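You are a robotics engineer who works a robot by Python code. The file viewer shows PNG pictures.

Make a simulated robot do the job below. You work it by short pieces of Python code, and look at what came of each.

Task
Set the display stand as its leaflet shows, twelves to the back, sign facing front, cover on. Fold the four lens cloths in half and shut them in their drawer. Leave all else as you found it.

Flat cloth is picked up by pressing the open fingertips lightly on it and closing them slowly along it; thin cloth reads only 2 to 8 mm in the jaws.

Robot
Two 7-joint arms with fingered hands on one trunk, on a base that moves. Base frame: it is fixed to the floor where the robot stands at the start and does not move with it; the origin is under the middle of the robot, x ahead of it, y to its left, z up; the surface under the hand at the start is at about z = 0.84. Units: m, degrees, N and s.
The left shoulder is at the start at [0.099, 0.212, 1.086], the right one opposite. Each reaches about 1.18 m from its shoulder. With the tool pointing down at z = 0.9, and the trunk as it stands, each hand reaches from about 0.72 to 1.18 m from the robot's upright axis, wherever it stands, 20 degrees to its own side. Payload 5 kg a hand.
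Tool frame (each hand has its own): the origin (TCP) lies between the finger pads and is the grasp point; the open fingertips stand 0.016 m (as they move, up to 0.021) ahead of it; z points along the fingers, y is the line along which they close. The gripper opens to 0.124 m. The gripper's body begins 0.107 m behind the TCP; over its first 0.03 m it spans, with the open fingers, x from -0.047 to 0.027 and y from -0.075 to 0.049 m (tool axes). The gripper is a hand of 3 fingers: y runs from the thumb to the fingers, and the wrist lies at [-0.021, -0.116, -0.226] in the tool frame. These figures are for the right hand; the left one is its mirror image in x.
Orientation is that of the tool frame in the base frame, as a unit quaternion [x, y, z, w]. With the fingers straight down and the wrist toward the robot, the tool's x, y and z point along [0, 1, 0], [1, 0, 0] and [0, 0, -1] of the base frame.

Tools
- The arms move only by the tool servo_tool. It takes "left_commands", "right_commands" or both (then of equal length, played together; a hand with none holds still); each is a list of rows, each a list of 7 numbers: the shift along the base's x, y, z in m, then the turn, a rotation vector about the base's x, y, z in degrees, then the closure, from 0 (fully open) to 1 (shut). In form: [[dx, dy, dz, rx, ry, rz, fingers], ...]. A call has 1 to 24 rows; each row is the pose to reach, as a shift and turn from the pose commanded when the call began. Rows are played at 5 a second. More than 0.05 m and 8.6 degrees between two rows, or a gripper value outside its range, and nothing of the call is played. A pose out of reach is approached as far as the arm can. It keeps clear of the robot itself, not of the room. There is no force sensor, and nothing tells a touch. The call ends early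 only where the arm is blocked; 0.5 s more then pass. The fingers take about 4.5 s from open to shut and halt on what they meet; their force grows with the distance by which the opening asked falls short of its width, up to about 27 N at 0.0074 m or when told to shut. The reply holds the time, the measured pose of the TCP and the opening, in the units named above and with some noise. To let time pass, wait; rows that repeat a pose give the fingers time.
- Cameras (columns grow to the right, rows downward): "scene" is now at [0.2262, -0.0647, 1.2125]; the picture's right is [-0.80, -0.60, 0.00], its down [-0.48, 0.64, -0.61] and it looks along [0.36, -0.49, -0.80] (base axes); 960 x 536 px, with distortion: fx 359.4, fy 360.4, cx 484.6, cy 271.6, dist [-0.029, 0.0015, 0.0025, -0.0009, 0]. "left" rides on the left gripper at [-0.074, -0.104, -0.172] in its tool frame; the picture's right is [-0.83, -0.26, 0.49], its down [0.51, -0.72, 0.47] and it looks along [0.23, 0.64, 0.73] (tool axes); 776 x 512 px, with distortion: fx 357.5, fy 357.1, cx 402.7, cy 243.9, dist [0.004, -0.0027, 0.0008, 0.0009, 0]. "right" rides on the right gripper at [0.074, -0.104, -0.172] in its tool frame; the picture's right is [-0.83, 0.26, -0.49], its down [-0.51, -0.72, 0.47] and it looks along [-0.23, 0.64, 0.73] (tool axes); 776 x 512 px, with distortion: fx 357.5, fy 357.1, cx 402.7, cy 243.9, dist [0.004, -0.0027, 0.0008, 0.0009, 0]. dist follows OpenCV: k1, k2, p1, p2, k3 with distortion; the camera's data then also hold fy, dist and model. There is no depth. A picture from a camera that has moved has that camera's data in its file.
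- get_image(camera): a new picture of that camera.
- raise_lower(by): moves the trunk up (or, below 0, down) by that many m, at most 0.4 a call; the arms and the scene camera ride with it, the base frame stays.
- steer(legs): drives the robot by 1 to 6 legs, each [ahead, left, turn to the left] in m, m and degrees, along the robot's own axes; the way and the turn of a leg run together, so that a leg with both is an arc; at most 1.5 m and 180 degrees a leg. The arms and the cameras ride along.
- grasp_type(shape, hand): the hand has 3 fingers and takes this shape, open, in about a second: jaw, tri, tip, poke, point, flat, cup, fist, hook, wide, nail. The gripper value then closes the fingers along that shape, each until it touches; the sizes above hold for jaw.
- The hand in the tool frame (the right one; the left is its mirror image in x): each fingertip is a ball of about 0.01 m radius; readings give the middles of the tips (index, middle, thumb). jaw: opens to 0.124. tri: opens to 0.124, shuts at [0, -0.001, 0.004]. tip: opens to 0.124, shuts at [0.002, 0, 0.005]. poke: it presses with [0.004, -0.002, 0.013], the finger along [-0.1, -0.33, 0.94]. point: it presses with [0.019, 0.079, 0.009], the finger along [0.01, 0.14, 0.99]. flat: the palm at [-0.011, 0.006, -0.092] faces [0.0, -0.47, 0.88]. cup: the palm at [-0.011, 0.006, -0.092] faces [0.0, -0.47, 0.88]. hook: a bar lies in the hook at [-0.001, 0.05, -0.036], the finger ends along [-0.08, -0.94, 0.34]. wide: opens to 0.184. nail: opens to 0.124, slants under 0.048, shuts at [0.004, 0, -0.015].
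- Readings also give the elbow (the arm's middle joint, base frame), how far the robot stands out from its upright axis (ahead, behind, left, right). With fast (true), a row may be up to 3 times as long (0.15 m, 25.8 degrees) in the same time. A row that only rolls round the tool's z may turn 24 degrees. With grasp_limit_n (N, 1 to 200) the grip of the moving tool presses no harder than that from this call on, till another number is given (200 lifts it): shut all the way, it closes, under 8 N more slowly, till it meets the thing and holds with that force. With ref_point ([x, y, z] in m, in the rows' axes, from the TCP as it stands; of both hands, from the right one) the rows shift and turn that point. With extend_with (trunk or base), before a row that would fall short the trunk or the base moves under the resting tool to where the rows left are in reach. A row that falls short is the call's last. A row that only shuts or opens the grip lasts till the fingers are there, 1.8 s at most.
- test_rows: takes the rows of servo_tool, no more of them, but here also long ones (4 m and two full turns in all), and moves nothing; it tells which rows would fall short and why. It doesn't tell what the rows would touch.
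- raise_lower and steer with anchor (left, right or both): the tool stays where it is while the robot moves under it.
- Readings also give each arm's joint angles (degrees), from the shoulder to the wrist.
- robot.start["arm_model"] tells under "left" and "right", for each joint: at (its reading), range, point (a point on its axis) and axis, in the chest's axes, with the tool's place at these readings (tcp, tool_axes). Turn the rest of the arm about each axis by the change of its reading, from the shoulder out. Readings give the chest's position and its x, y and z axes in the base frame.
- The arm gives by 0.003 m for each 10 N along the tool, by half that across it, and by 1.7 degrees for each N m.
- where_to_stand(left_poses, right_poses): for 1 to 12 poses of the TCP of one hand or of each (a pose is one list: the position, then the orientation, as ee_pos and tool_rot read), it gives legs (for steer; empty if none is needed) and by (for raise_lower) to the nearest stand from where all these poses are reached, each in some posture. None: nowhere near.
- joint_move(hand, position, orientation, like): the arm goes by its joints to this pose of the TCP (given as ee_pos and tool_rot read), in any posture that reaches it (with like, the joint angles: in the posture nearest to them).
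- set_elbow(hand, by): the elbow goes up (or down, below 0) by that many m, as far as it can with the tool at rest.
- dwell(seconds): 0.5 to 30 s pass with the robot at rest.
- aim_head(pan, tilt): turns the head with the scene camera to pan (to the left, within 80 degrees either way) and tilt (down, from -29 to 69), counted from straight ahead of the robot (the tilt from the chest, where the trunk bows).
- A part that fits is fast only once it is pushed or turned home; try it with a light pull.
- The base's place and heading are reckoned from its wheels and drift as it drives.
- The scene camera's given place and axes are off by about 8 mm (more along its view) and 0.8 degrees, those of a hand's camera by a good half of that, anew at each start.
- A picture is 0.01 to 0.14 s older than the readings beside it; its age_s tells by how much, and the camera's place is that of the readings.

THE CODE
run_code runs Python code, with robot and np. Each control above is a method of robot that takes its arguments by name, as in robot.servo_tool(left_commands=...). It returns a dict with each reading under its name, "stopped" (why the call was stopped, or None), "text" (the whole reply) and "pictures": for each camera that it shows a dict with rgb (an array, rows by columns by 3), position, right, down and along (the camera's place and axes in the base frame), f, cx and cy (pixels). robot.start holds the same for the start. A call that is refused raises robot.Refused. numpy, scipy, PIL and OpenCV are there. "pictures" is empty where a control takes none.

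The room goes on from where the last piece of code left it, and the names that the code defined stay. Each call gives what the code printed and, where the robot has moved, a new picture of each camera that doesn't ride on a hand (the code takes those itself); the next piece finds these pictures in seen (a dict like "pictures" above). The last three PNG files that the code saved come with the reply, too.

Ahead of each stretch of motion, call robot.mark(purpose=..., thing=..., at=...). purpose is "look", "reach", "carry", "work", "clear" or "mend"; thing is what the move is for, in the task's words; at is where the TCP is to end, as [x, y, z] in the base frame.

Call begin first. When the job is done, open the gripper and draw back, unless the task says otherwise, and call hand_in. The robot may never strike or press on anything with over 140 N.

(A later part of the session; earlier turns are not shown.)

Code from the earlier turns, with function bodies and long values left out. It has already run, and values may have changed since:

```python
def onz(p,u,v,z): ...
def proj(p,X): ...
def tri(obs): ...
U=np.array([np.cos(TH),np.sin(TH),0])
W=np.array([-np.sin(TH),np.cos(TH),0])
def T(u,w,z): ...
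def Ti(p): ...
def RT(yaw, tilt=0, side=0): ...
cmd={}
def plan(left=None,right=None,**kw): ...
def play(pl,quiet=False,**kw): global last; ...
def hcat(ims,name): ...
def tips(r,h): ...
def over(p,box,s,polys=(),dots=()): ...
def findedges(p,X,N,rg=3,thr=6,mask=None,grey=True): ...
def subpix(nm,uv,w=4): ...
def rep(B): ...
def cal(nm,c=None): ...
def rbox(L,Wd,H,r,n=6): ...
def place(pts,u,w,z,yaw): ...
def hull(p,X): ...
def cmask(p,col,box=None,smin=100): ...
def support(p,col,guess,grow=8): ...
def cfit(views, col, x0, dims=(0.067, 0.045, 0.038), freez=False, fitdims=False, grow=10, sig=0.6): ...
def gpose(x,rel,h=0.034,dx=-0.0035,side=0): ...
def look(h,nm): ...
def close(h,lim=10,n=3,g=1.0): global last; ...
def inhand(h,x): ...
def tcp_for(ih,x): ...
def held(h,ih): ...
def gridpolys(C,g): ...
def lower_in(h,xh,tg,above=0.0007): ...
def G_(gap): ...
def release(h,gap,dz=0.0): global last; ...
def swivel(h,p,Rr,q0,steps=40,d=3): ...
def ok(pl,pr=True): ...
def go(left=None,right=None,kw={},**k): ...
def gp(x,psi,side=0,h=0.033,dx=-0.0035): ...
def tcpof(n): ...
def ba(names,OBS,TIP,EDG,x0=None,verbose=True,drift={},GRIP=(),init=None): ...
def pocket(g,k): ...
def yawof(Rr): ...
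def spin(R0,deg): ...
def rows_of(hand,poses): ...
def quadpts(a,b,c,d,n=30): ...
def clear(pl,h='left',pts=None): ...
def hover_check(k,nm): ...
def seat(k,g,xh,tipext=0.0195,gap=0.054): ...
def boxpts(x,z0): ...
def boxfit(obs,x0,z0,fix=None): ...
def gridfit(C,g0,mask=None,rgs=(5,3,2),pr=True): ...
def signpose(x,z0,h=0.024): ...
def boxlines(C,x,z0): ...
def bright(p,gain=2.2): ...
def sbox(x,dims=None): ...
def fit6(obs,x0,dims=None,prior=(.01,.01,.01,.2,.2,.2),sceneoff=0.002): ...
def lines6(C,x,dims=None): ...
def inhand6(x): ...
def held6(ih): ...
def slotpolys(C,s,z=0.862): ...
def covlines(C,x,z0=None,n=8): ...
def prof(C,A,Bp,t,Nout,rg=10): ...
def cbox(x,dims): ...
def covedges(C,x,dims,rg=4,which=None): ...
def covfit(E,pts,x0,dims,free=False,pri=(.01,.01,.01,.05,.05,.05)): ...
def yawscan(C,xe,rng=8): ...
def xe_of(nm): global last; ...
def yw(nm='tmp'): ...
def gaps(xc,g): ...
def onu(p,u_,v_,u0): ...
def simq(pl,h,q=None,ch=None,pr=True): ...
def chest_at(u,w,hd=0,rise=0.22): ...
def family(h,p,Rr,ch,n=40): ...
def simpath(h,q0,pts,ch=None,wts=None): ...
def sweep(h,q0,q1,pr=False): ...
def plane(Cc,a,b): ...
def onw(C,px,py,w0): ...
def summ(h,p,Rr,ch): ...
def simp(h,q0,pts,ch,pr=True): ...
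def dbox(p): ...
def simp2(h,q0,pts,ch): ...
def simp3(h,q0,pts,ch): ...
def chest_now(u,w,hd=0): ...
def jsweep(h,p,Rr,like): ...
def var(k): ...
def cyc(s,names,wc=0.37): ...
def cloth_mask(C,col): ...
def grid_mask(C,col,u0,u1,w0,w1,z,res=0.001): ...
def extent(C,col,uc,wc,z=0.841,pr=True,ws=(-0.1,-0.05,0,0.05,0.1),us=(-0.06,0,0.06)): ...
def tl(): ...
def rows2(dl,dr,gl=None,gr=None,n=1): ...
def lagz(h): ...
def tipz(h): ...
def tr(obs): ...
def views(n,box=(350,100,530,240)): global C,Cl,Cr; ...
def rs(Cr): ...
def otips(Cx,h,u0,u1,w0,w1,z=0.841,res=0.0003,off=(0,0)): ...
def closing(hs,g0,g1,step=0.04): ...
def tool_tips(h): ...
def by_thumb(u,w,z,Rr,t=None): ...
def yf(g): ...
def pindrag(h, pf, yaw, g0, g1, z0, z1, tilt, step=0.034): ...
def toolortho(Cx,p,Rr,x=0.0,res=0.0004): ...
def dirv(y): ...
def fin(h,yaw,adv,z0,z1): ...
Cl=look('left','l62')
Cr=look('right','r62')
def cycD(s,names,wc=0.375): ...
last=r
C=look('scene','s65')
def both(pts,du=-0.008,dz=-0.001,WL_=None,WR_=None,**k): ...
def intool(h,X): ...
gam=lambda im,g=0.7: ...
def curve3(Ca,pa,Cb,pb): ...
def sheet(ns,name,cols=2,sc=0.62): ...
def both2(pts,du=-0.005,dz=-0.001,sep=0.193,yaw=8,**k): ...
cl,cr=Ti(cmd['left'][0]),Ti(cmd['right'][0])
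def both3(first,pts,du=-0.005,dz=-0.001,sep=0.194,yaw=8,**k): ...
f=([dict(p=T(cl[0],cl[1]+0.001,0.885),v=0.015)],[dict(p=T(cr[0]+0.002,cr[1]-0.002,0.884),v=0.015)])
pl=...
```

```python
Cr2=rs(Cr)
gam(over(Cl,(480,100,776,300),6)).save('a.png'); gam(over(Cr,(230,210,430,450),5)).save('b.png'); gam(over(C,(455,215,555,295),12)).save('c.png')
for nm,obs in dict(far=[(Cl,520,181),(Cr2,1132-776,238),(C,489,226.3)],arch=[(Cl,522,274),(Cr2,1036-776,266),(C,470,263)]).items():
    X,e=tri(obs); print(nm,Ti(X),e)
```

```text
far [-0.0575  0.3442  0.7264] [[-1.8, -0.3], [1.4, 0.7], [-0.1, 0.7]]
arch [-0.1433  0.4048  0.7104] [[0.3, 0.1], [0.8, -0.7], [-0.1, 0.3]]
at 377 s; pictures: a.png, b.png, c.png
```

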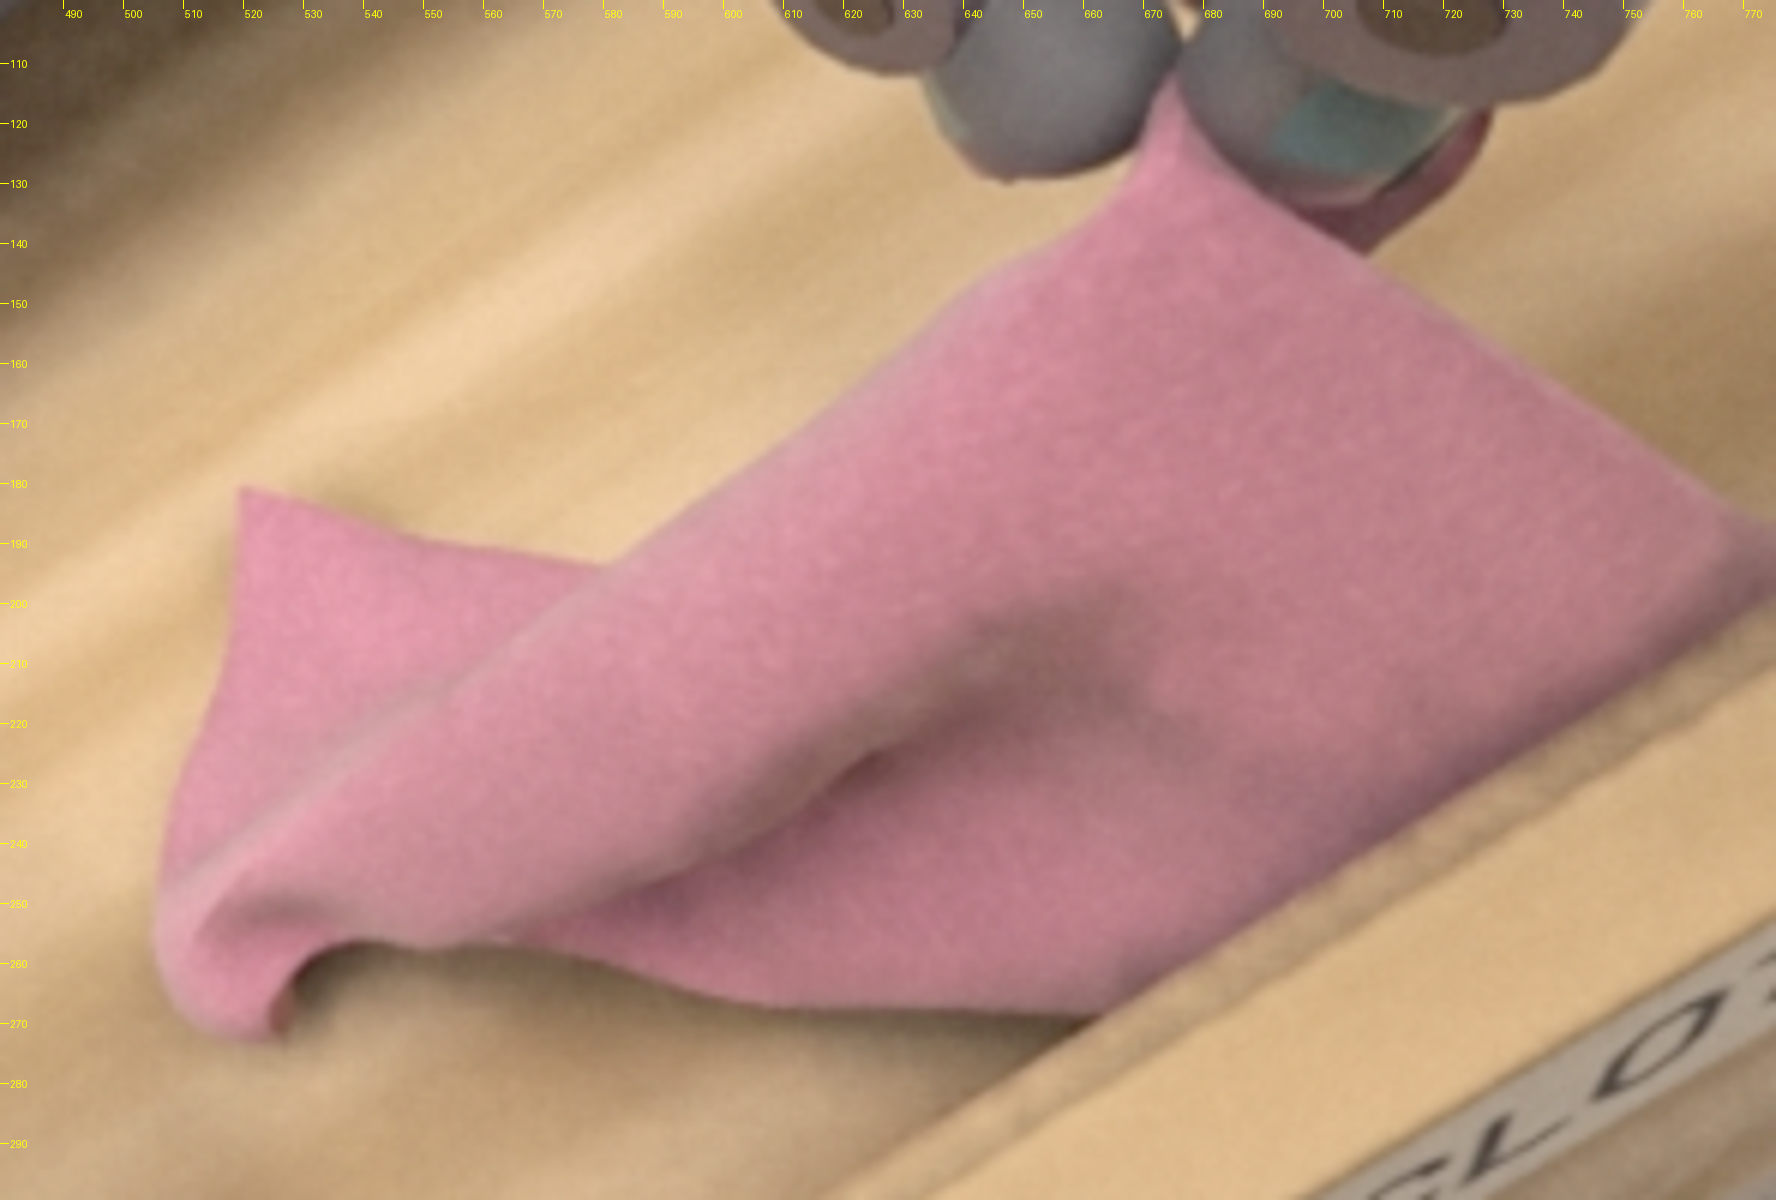

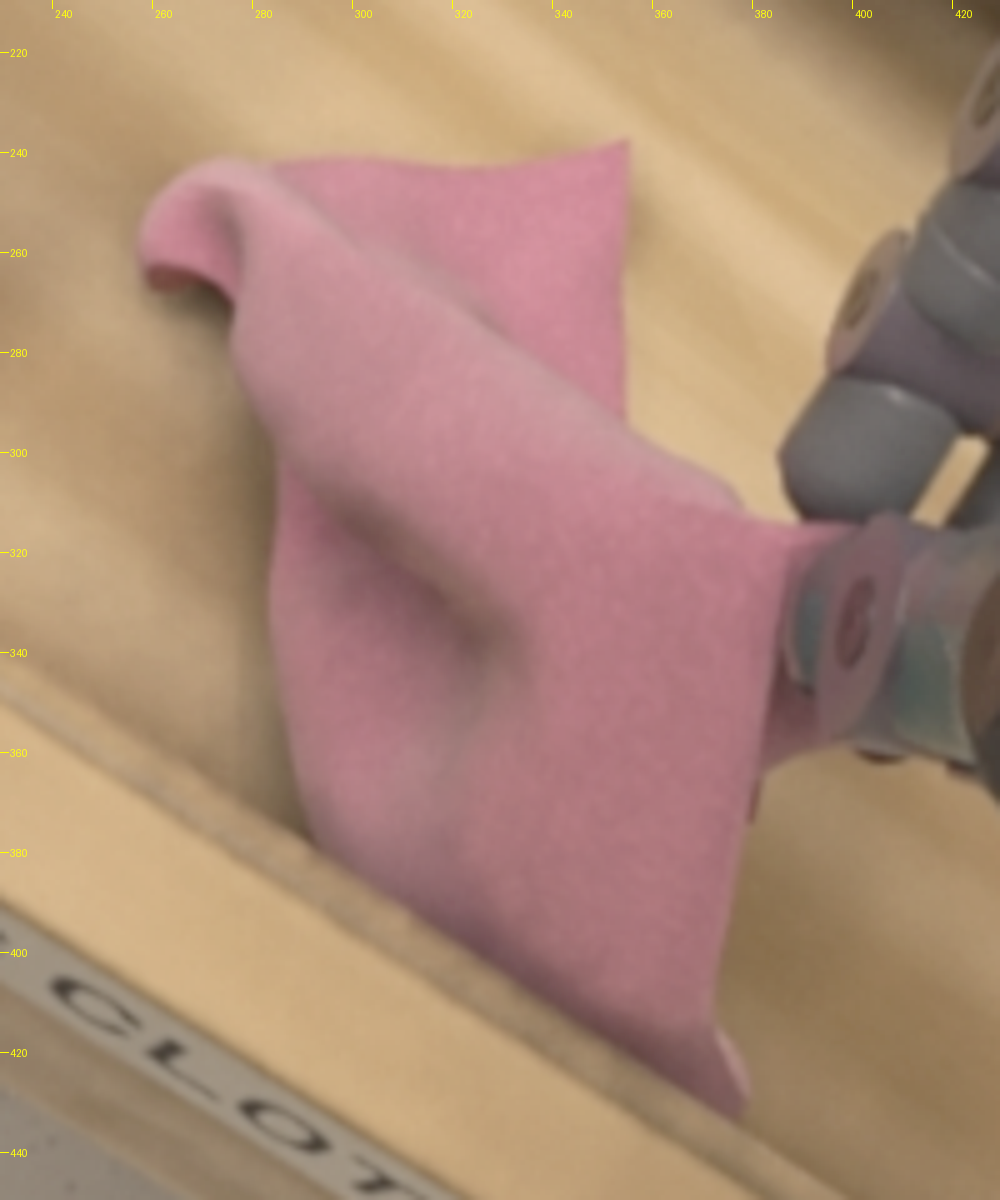

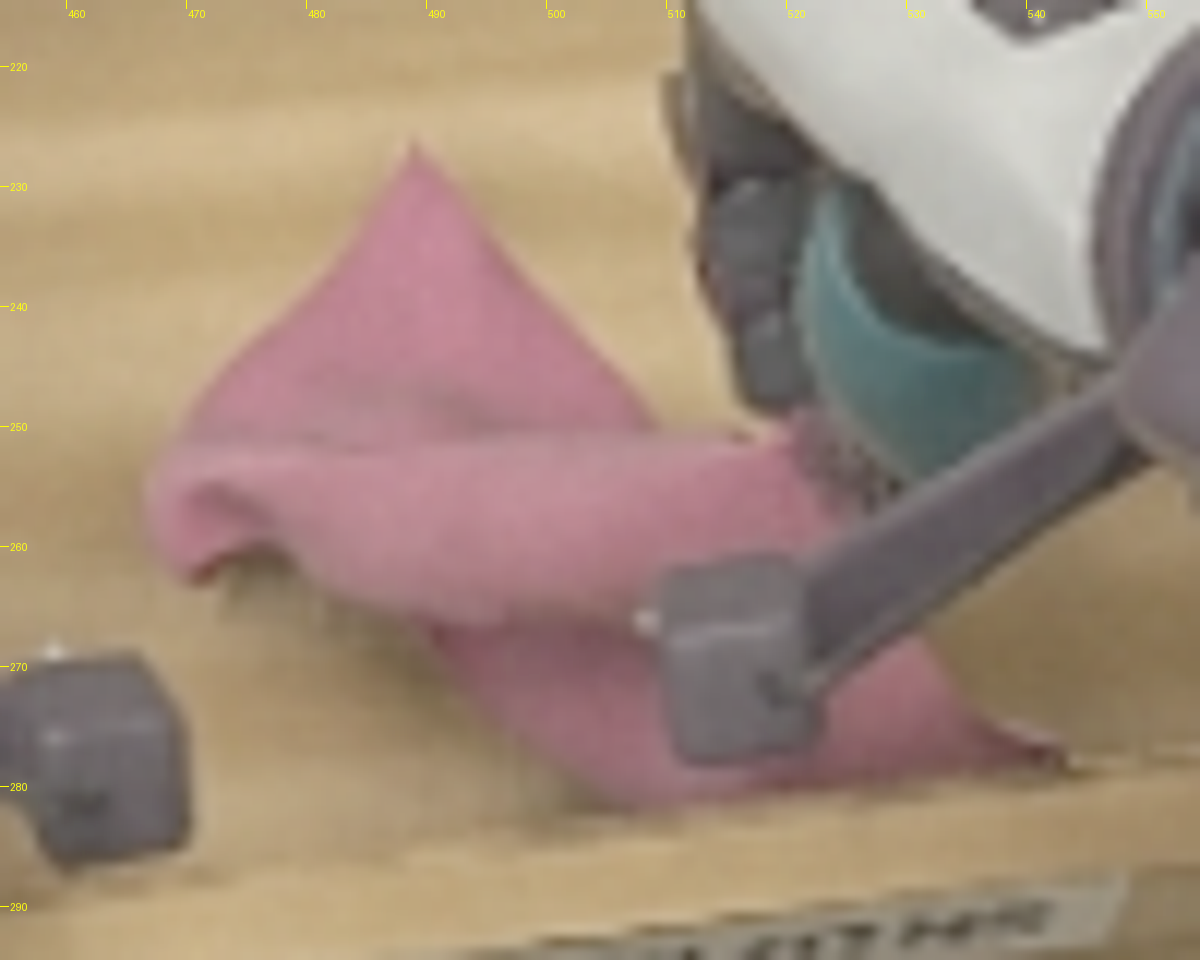

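```python
print('axis scene/left'); curve3(C,[(473,256),(477,256.3),(481,257.3),(490,258.5),(500,259)],Cl,[(515,252),(530,246),(548,238),(575,224),(600,208),(640,182)])
print('axis scene/right'); curve3(C,[(473,256),(477,256.3),(481,257.3),(490,258.5),(500,259)],Cr2,[(268,250),(278,256),(288,268),(303,285),(320,297),(345,320)])
print('axis left/right'); curve3(Cl,[(530,246),(548,238),(575,224),(600,208)],Cr2,[(268,250),(278,256),(288,268),(303,285),(320,297),(345,320)])
for nm,obs in dict(dimple=[(Cl,524,250),(Cr2,273,252),(C,472,255.5)],cross=[(Cl,562,255),(Cr2,286,299),(C,489,265.8)],valley=[(Cl,655,208),(Cr2,329,337)],hollow=[(Cl,538,256),(Cr2,276,270),(C,477,260)]).items():
    X,e=tri(obs); print(nm,Ti(X),e)
print('edge', [Ti(onz(Cl,x,y,0.72))[:2] for x,y in [(520,181),(517,210),(508,232),(505,255),(523,273),(560,257),(605,267),(660,269)]])
print('edge r', [Ti(onz(Cr2,x,y,0.72))[:2] for x,y in [(355,238),(325,243),(285,242),(258,258),(262,267),(286,300),(284,330),(291,376)]])
```

```text
axis scene/left
(473, 256) -> [520. 250.] [-0.1487  0.3968  0.7593] 0.1
(477, 256.3) -> [530. 246.] [-0.1489  0.3874  0.7553] 0.0
(481, 257.3) -> [542. 241.] [-0.16    0.3795  0.77  ] 0.0
(490, 258.5) -> [569. 227.] [-0.1752  0.3614  0.7893] 0.1
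(500, 259) -> [606. 204.] [-0.1938  0.3432  0.8192] 0.0
axis scene/right
(473, 256) -> [283. 262.] [-0.1126  0.3935  0.6859] 0.0
(477, 256.3) -> [290. 271.] [-0.1063  0.3825  0.6682] 0.0
(481, 257.3) -> [292. 273.] [-0.1361  0.3761  0.7206] 0.0
(490, 258.5) -> [305. 286.] [-0.161   0.3585  0.7594] 0.0
(500, 259) -> [323. 300.] [-0.1945  0.3433  0.8207] 0.0
axis left/right
(530, 246) -> [277. 255.] [-0.1638  0.3909  0.7802] 0.8
(548, 238) -> [287. 266.] [-0.173   0.3785  0.7906] 0.0
(575, 224) -> [300. 281.] [-0.1883  0.3634  0.8116] 0.0
(600, 208) -> [321. 298.] [-0.1896  0.3448  0.812 ] 0.0
dimple [-0.1536  0.397   0.7659] [[-3.2, 0.5], [1.4, -1.5], [1.1, 1.1]]
cross [-0.1598  0.3641  0.7206] [[5.0, 1.3], [2.5, -0.9], [-1.7, -0.4]]
valley [-0.2125  0.3256  0.8157] [[-1.0, -1.0], [-0.7, 1.1]]
hollow [-0.1553  0.3874  0.745 ] [[-1.2, 0.1], [0.8, -1.0], [0.4, 0.6]]
edge [array([-0.0542,  0.3414]), array([-0.0837,  0.3661]), array([-0.0996,  0.3886]), array([-0.12  ,  0.4063]), array([-0.1478,  0.4043]), array([-0.1562,  0.369 ]), array([-0.1877,  0.348 ]), array([-0.2141,  0.3199])]
edge r [array([-0.0535,  0.3467]), array([-0.0839,  0.3696]), array([-0.1121,  0.4016]), array([-0.1438,  0.41  ]), array([-0.149 ,  0.4016]), array([-0.1625,  0.3649]), array([-0.1869,  0.3499]), array([-0.216 ,  0.3222])]
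at 377 s; pictures: none, as the robot has not moved
```

```python
L=[dict(p=T(-0.165,0.445,0.83),R=RT(-18,0),g=G_(0.05),n=9)]
Rr=[dict(p=T(-0.185,0.243,0.866),R=RT(14,0),n=7),dict(n=2)]
pl=plan(L,Rr,smooth=0.6)
print(len(pl['left']),ok(pl))
for h in pl: o=simq(pl,h,pr=False); print(min(x[1][1] for x in o), o[-1][0].round())
robot.mark(purpose='mend',thing='pink lens cloth',at=[float(x) for x in pl['left'][-1][0]])
play(pl)
tl()
views(77,(420,190,600,310))
```

```text
11 True
0.8782 [ 12.  33. -43. 128.   3. -79.  44.]
-0.111 [ 16.  47. -40. 131.  21. -69.  35.]
left t 379.4 T [-0.1657  0.4461  0.8304] cmd [-0.165  0.445  0.83 ] yaw -17.8 rot err 0.3 gap 0.0428 q [12.3, 32.8, -42.4, 128.1, 2.7, -79.4, 43.4] elb [-0.4839  0.8766  0.964 ]
right t 379.4 T [-0.186   0.2431  0.8679] cmd [-0.185  0.243  0.866] yaw 13.7 rot err 0.3 gap 0.0054 q [16.2, 47.1, -39.9, 131.2, 20.6, -69.5, 35.6] elb [-0.6076 -0.1123  1.0409]
left lag mm [-0.7  1.1  0.4] z 0.8304 gap 0.0428 rot [0.3 0.  0.2] tips [[-0.1371, 0.428, 0.8251], [-0.1296, 0.4504, 0.8251], [-0.1968, 0.4575, 0.8269]]
right lag mm [-1.   0.1  1.9] z 0.8679 gap 0.0054 rot [ 0.1  0.1 -0.3] tips [[-0.1787, 0.2532, 0.864], [-0.1748, 0.2304, 0.8648], [-0.1945, 0.2406, 0.8667]]
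at 379 s; pictures: scene, a.png, b.png
```

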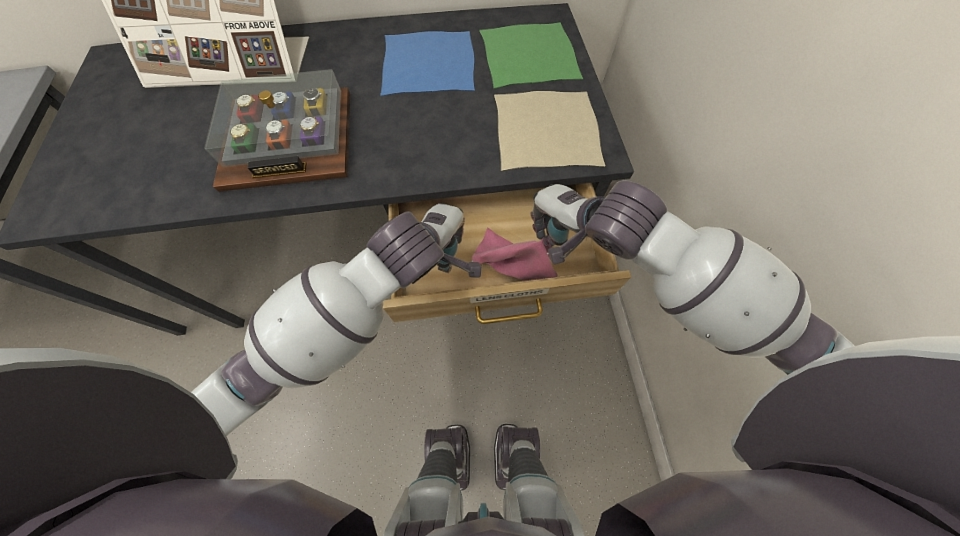

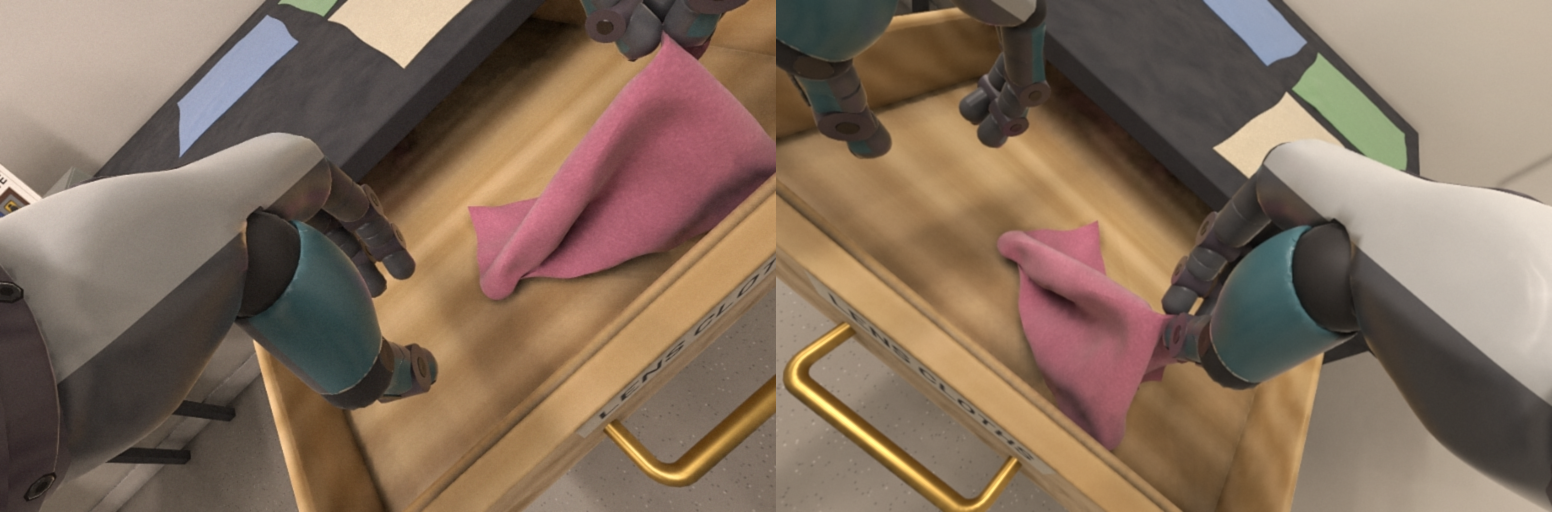

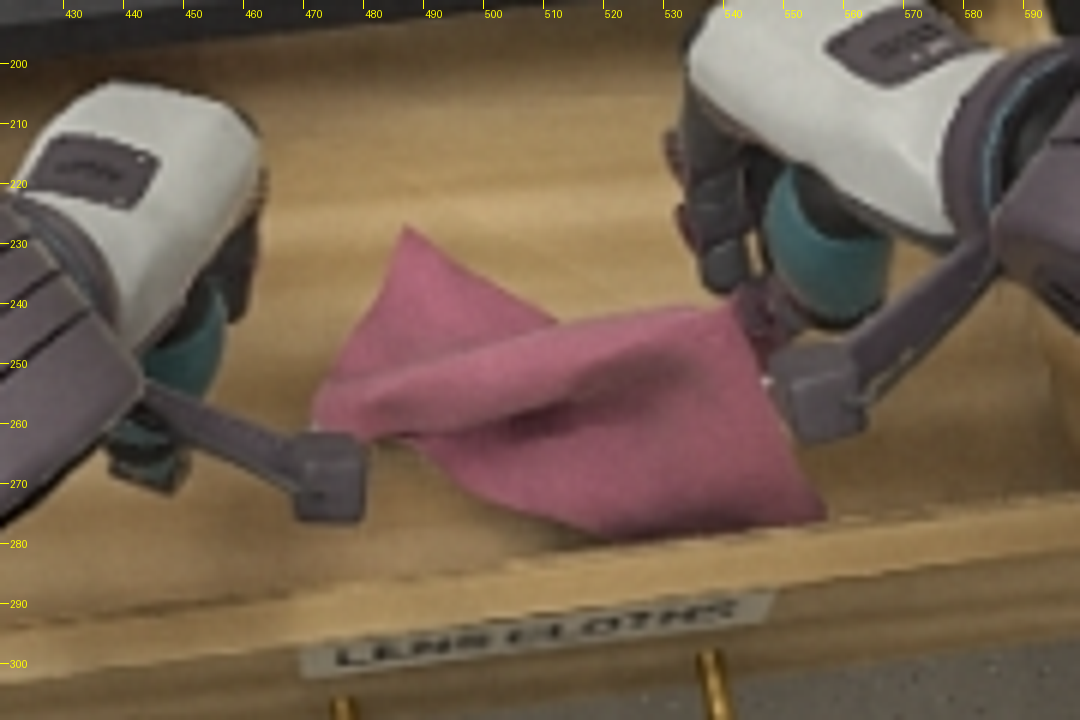

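```python
Cr2=rs(Cr)
gam(over(Cl,(450,130,700,320),7)).save('a.png'); gam(over(Cr,(205,205,400,460),5)).save('b.png'); gam(over(C,(462,218,562,288),12)).save('c.png')
```

```text
at 379 s; pictures: a.png, b.png, c.png
```

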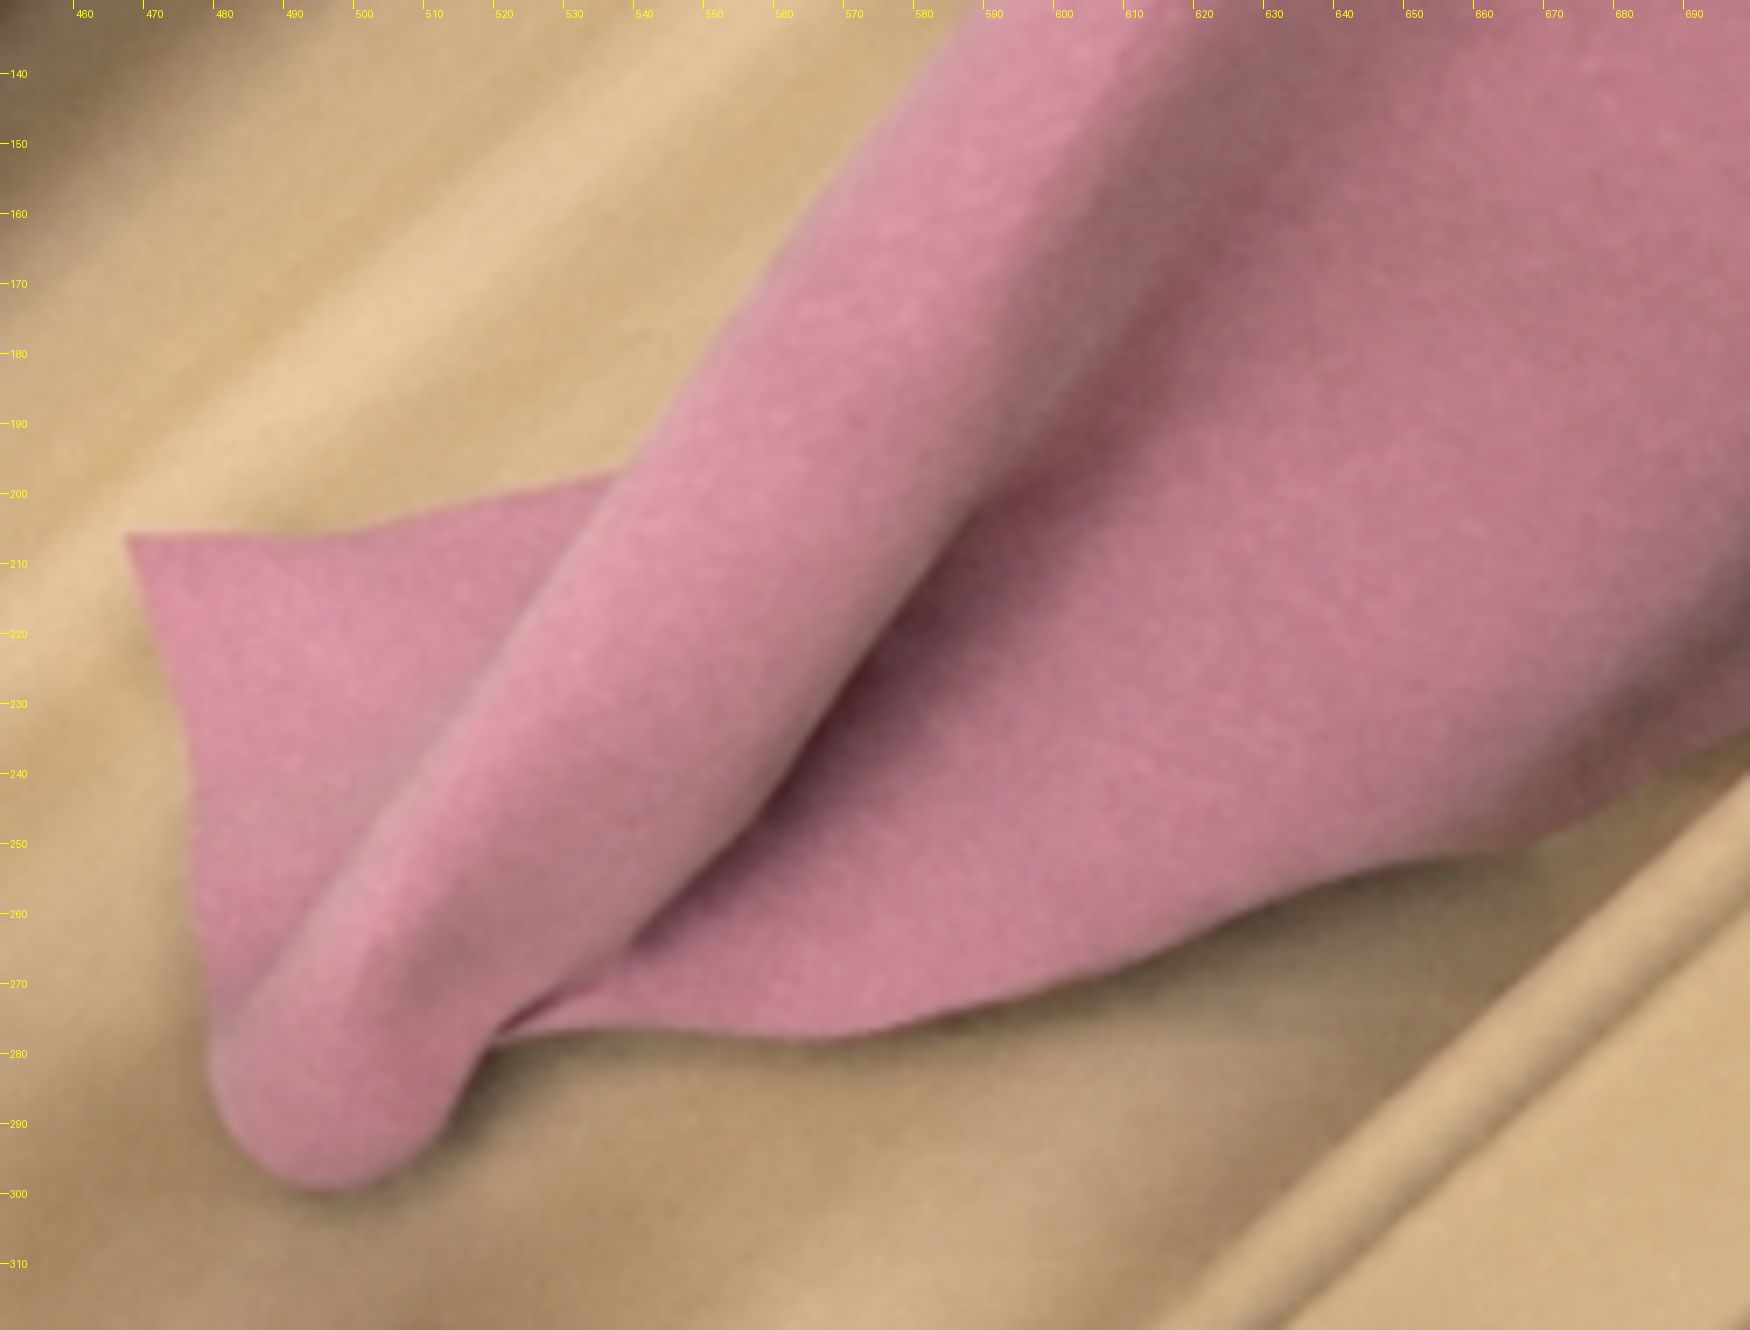

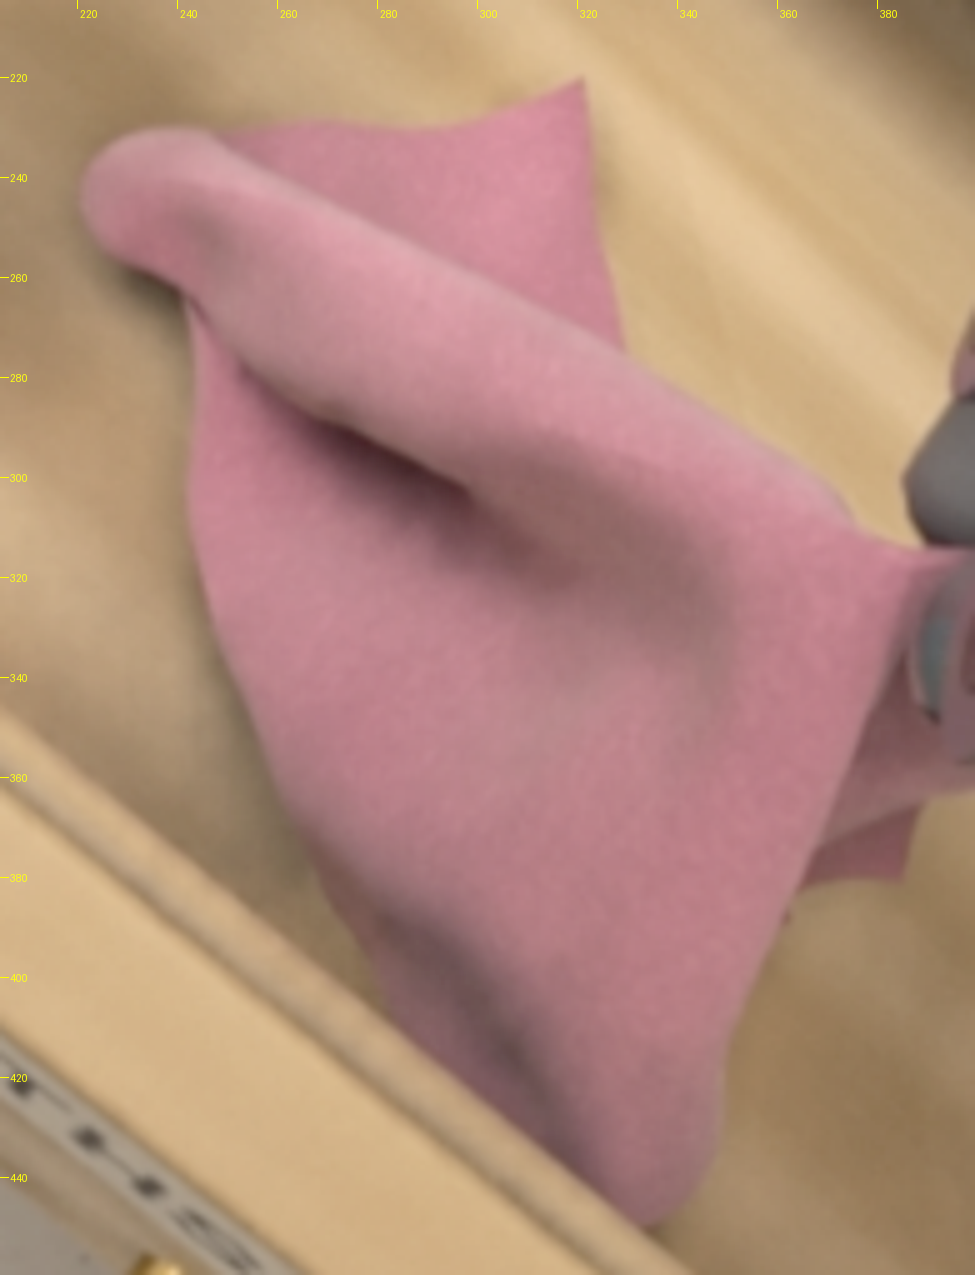

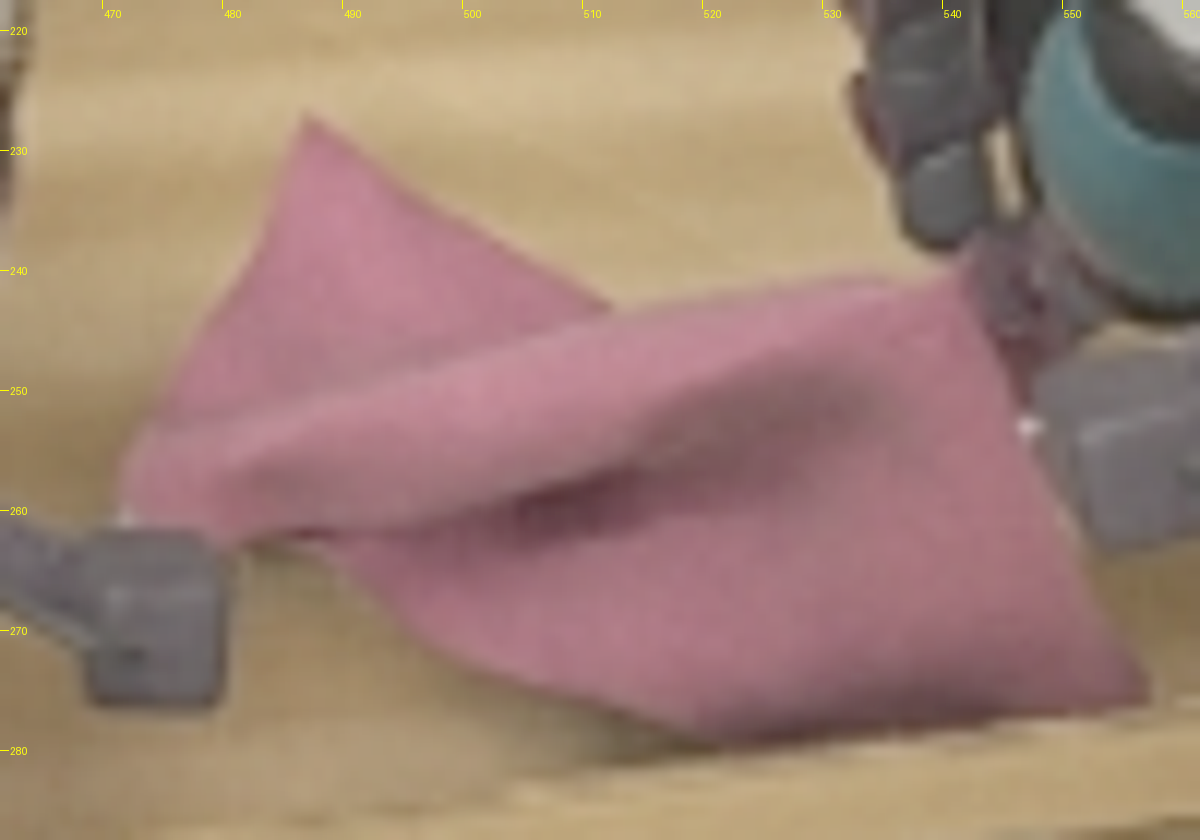

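```python
for nm,obs in dict(far=[(Cl,467.5,206),(Cr2,321,220),(C,487,227)],tip=[(Cl,495,299),(Cr2,221,244)],nearj=[(Cl,519,278),(Cr2,242,264),(C,484,262.5)],dimple=[(Cl,516,266),(Cr2,246,252),(C,483,258)],
   vend=[(Cl,589,203),(Cr2,299,303),(C,514,257.5)]).items():
    X,e=tri(obs); print(nm,Ti(X),e)
lm=[(497,285),(505,270),(520,252),(540,226),(563,198),(590,160),(610,130)]; rm=[(233,243),(250,250),(270,264),(295,277),(320,291),(350,308)]; sm=[(476,258),(482,257.5),(490,255.7),(500,253.7),(512,250.5)]
print('axis l/r'); curve3(Cl,lm[:5],Cr2,rm)
print('axis s/l'); curve3(C,sm,Cl,lm)
print('axis s/r'); curve3(C,sm,Cr2,rm)
print('edge', [Ti(onz(Cl,x,y,0.72))[:2] for x,y in [(467.5,206),(476,235),(479,275),(495,299),(519,278),(568,278),(620,263),(665,251)]])
print('edge r', [Ti(onz(Cr2,x,y,0.72))[:2] for x,y in [(321,220),(290,230),(247,231),(221,244),(242,264),(242,305),(262,365),(280,400)]])
```

```text
far [-0.0648  0.3505  0.7365] [[-1.1, -0.1], [1.5, -0.2], [-0.0, 0.8]]
tip [-0.152   0.3964  0.7275] [[1.2, 1.0], [1.0, -1.1]]
nearj [-0.1536  0.3708  0.7273] [[1.0, 1.6], [0.9, -1.2], [0.2, -0.1]]
dimple [-0.1554  0.3708  0.753 ] [[-2.8, 2.0], [0.3, -1.3], [1.4, 0.4]]
vend [-0.1729  0.3068  0.7763] [[1.3, -0.3], [-0.0, 1.4], [-0.7, -0.5]]
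axis l/r
(497, 285) -> [241. 246.] [-0.1376  0.386   0.7177] 0.0
(505, 270) -> [276. 267.] [-0.0913  0.3615  0.6419] 0.0
(520, 252) -> [280. 269.] [-0.1221  0.3477  0.7031] 0.0
(540, 226) -> [292. 275.] [-0.1416  0.33    0.7459] 0.0
(563, 198) -> [300. 280.] [-0.1633  0.3187  0.7893] 0.0
axis s/l
(476, 258) -> [497. 285.] [-0.1254  0.3857  0.6969] 3.2
(482, 257.5) -> [505. 270.] [-0.1556  0.3765  0.7599] 0.0
(490, 255.7) -> [523. 249.] [-0.1588  0.3583  0.7701] 0.0
(500, 253.7) -> [549. 216.] [-0.1731  0.3389  0.803 ] 0.0
(512, 250.5) -> [579. 175.] [-0.1762  0.3136  0.8171] 0.0
axis s/r
(476, 258) -> [249. 249.] [-0.1202  0.3868  0.6882] 0.0
(482, 257.5) -> [249. 250.] [-0.1429  0.3746  0.7334] 0.0
(490, 255.7) -> [267. 262.] [-0.1427  0.3552  0.737 ] 0.0
(500, 253.7) -> [282. 270.] [-0.1595  0.3353  0.7752] 0.0
(512, 250.5) -> [308. 284.] [-0.1691  0.3112  0.8026] 0.0
edge [array([-0.052 ,  0.3463]), array([-0.0855,  0.364 ]), array([-0.1193,  0.3904]), array([-0.1469,  0.3961]), array([-0.1483,  0.3693]), array([-0.1771,  0.3445]), array([-0.196,  0.312]), array([-0.2113,  0.2871])]
edge r [array([-0.0535,  0.3542]), array([-0.0899,  0.3678]), array([-0.1228,  0.3937]), array([-0.1499,  0.3985]), array([-0.1516,  0.3721]), array([-0.1801,  0.3445]), array([-0.2073,  0.2971]), array([-0.219 ,  0.2674])]
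at 379 s; pictures: none, as the robot has not moved
```

```python
Rp=RT(-18,0,-28); zt=Rp.apply([0,0,1]); print(zt@U,zt@W,zt[2])
Pg=T(-0.147,0.365,0.743)-0.004*zt
L=[dict(p=Pg-0.035*zt,R=Rp,g=G_(0.06),v=0.03,w=6)]
pl=plan(L,None,smooth=0.6)
print(len(pl['left']),ok(pl)); simq(pl,'left')
robot.mark(purpose='mend',thing='pink lens cloth',at=[float(x) for x in Pg])
play(pl)
tl()
views(78,(420,190,600,310))
Cr2=rs(Cr)
def mark_pts(Cx,box,s,pts):
    return gam(over(Cx,box,s,dots=[proj(Cx,p)[0] for p in pts]))
tp=[t+0.035*zt for t in tips(last,'left')]+[Pg+0.004*zt]
hcat([mark_pts(Cl,(330,150,620,440),3,tp),mark_pts(Cr2,(130,120,420,410),3,tp)],'c')
```

```text
-0.14507469127660522 -0.4464939890027907 -0.8829475928589268
6 True
   [ 12.  33. -42. 127.   4. -77.  44.] [-0.49  0.88  0.96] 0.0
   [ 11.  33. -40. 125.   9. -71.  45.] [-0.49  0.88  0.96] 0.0
   [ 11.  33. -39. 122.  13. -65.  45.] [-0.5   0.88  0.96] 0.0001
   [ 10.  32. -38. 119.  18. -58.  45.] [-0.5   0.88  0.96] 0.0001
   [ 10.  32. -38. 116.  23. -52.  44.] [-0.5   0.88  0.96] 0.0001
   [ 10.  32. -37. 114.  25. -50.  44.] [-0.5   0.88  0.96] 0.0
   [ 10.  32. -37. 114.  25. -50.  44.] [-0.5   0.88  0.96] 0.0
left t 381.2 T [-0.1417  0.3837  0.7776] cmd [-0.1413  0.3824  0.7774] yaw -17.9 rot err 0.3 gap 0.059 q [10.2, 32.4, -37.9, 114.5, 24.5, -49.7, 44.5] elb [-0.4978  0.8775  0.962 ]
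left lag mm [-0.4  1.3  0.2] z 0.7776 gap 0.059 rot [ 0.1 -0.2  0.1] tips [[-0.1072, 0.3613, 0.7774], [-0.101, 0.3829, 0.7654], [-0.182, 0.3944, 0.7741]]
right lag mm [-1.   0.1  1.5] z 0.8675 gap 0.0054 rot [ 0.1  0.1 -0.3] tips [[-0.1787, 0.2532, 0.8636], [-0.1748, 0.2304, 0.8644], [-0.1945, 0.2406, 0.8663]]
at 381 s; pictures: scene, a.png, b.png, c.png
```

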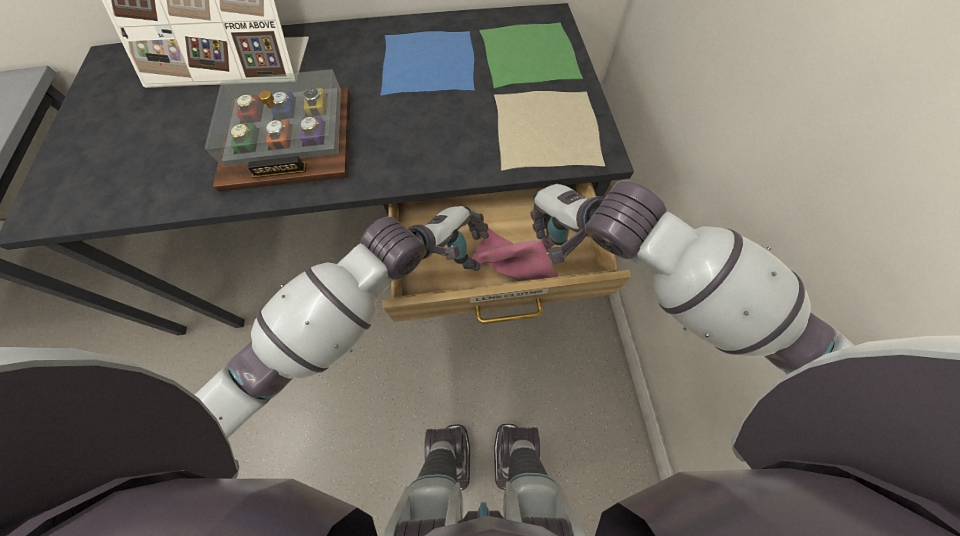

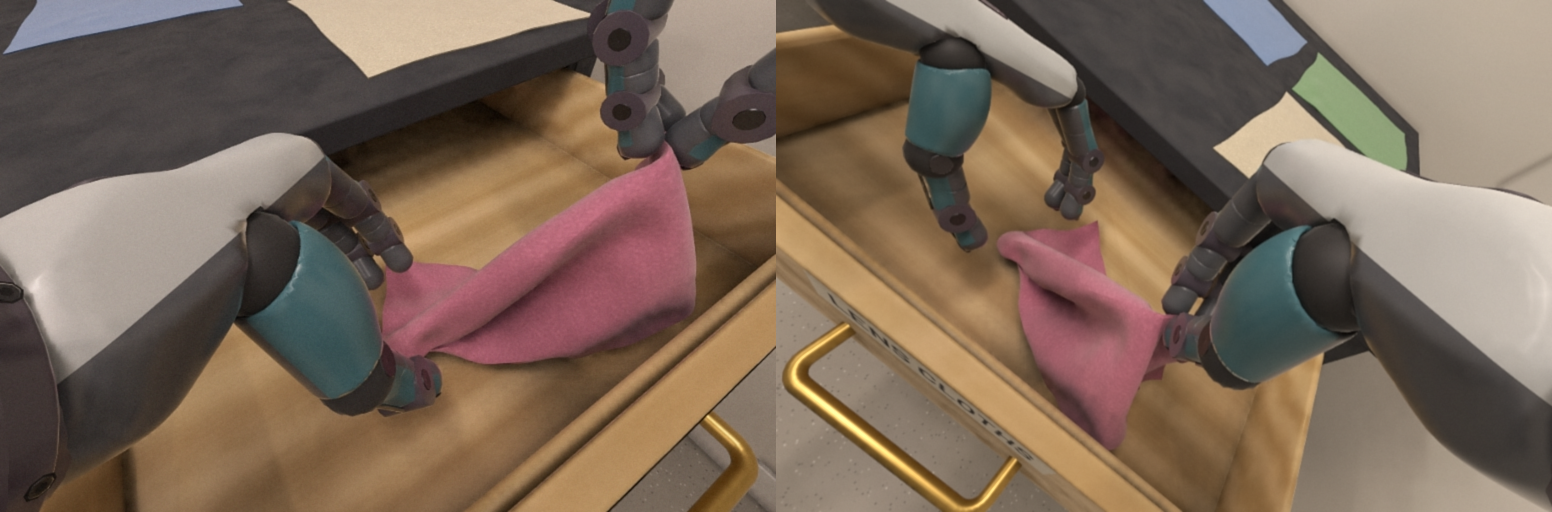

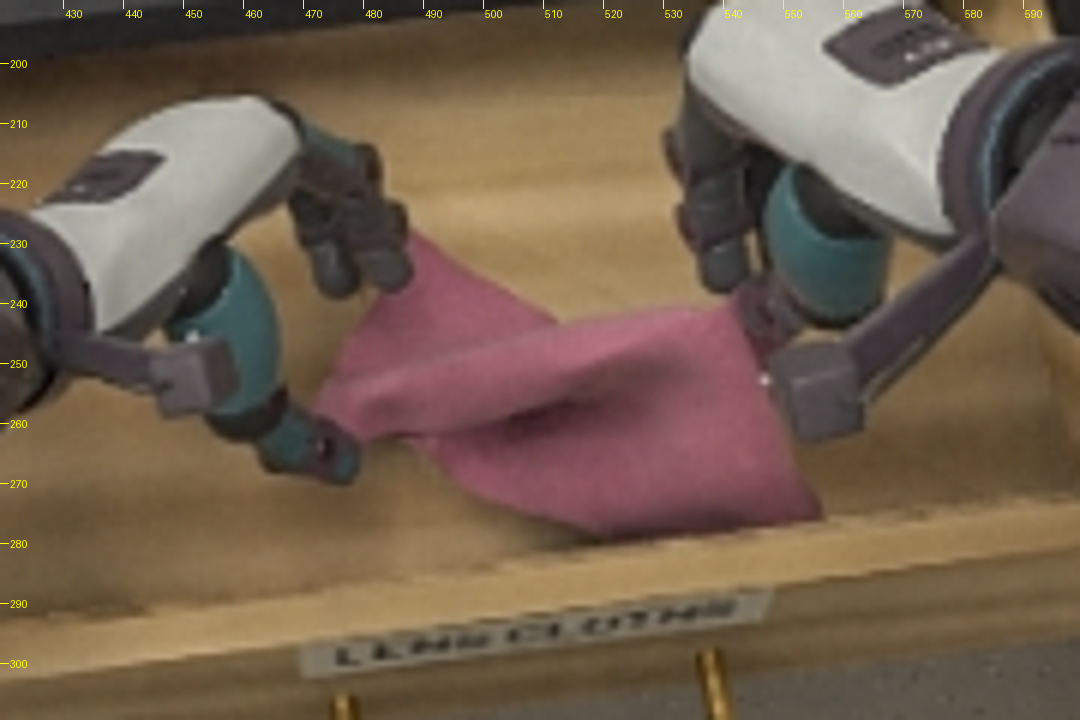

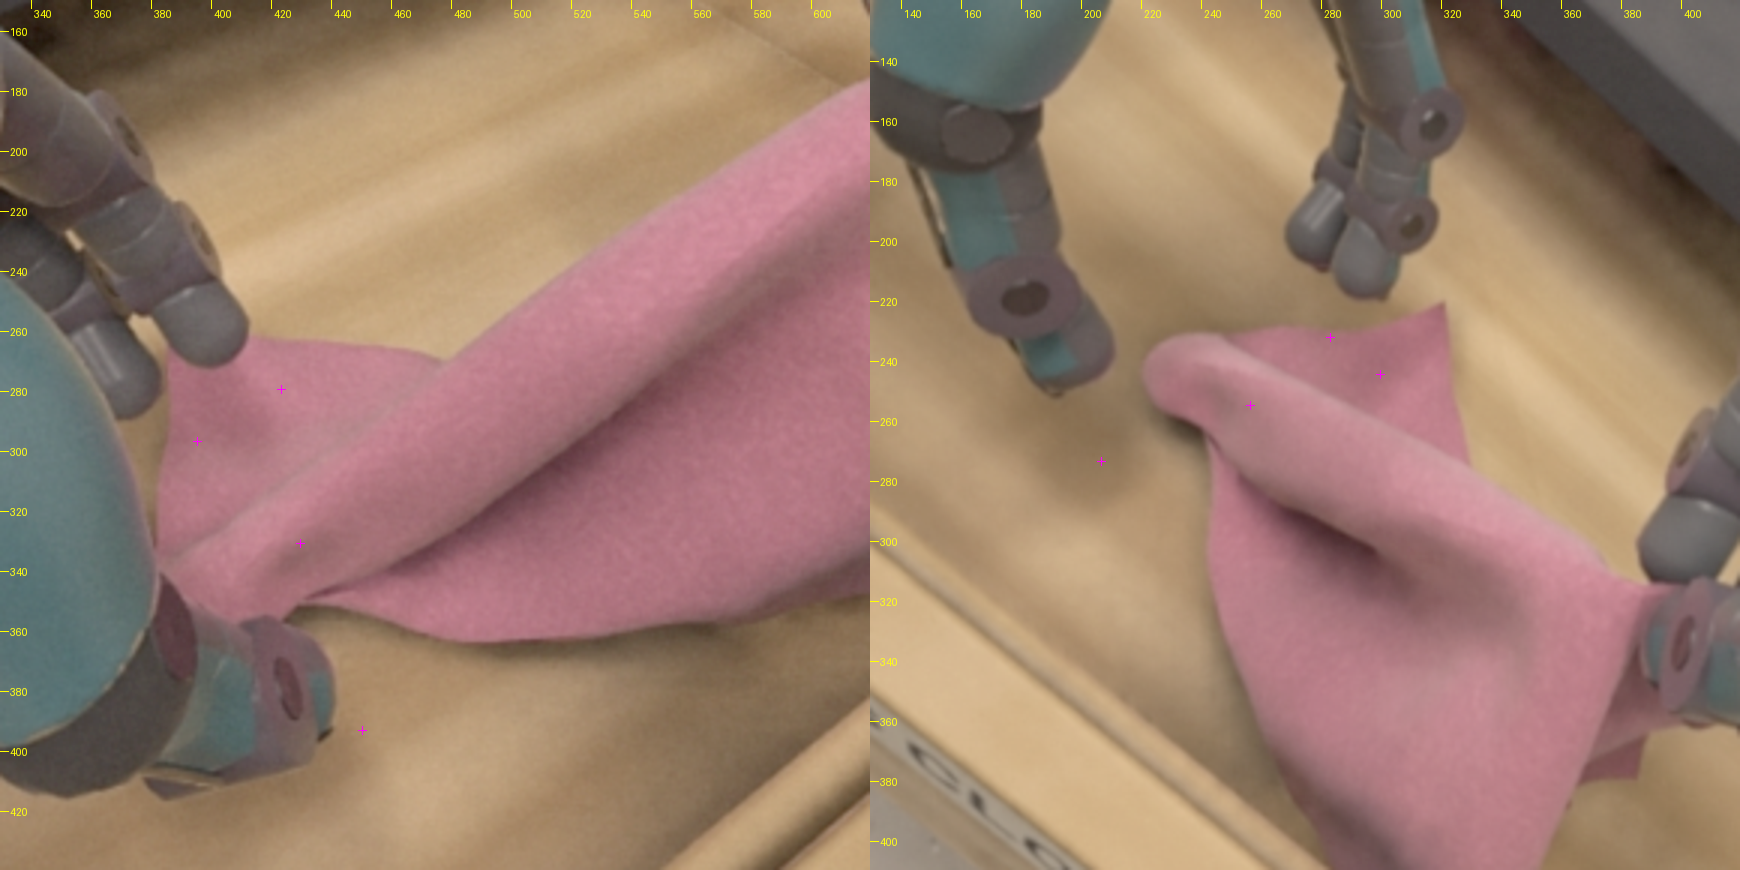

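```python
def hold(h):
    t=np.array(last[h+'_fingertips']); d=[np.linalg.norm(t[i]-t[2]) for i in (0,1)]
    print(' ',h,'excess index %.4f middle %.4f gap %.4f'%(d[0]-0.0153,d[1]-0.0166,last[h+'_finger_gap'])); return d[0]-0.0153,d[1]-0.0166
Pg2=Pg+0.003*zt
rows=[(Pg2-0.022*zt,Rp,G_(0.056)),(Pg2-0.008*zt,Rp,G_(0.052)),(Pg2,Rp,0.62)]+[(Pg2,Rp,g) for g in (0.665,0.71,0.755,0.80,0.84,0.88,0.92,0.96,1.0,1.0)]
robot.mark(purpose='mend',thing='pink lens cloth',at=[float(x) for x in Pg2])
play({'left':rows},quiet=True,grasp_limit_n=16); tl(); hold('left'); hold('right')
views(79,(420,190,600,310))
```

```text
left lag mm [-0.4  1.2  0.8] z 0.7447 gap 0.0079 rot [ 0.1 -0.2  0.1] tips [[-0.1401, 0.3552, 0.7453], [-0.1326, 0.3757, 0.7342], [-0.1553, 0.3673, 0.745]]
right lag mm [-0.9  0.1  1.5] z 0.8675 gap 0.0054 rot [ 0.1  0.1 -0.3] tips [[-0.1786, 0.2533, 0.8636], [-0.1747, 0.2304, 0.8644], [-0.1944, 0.2407, 0.8663]]
  left excess index 0.0042 middle 0.0099 gap 0.0079
  right excess index 0.0051 middle 0.0057 gap 0.0054
at 387 s; pictures: scene, a.png, b.png
```

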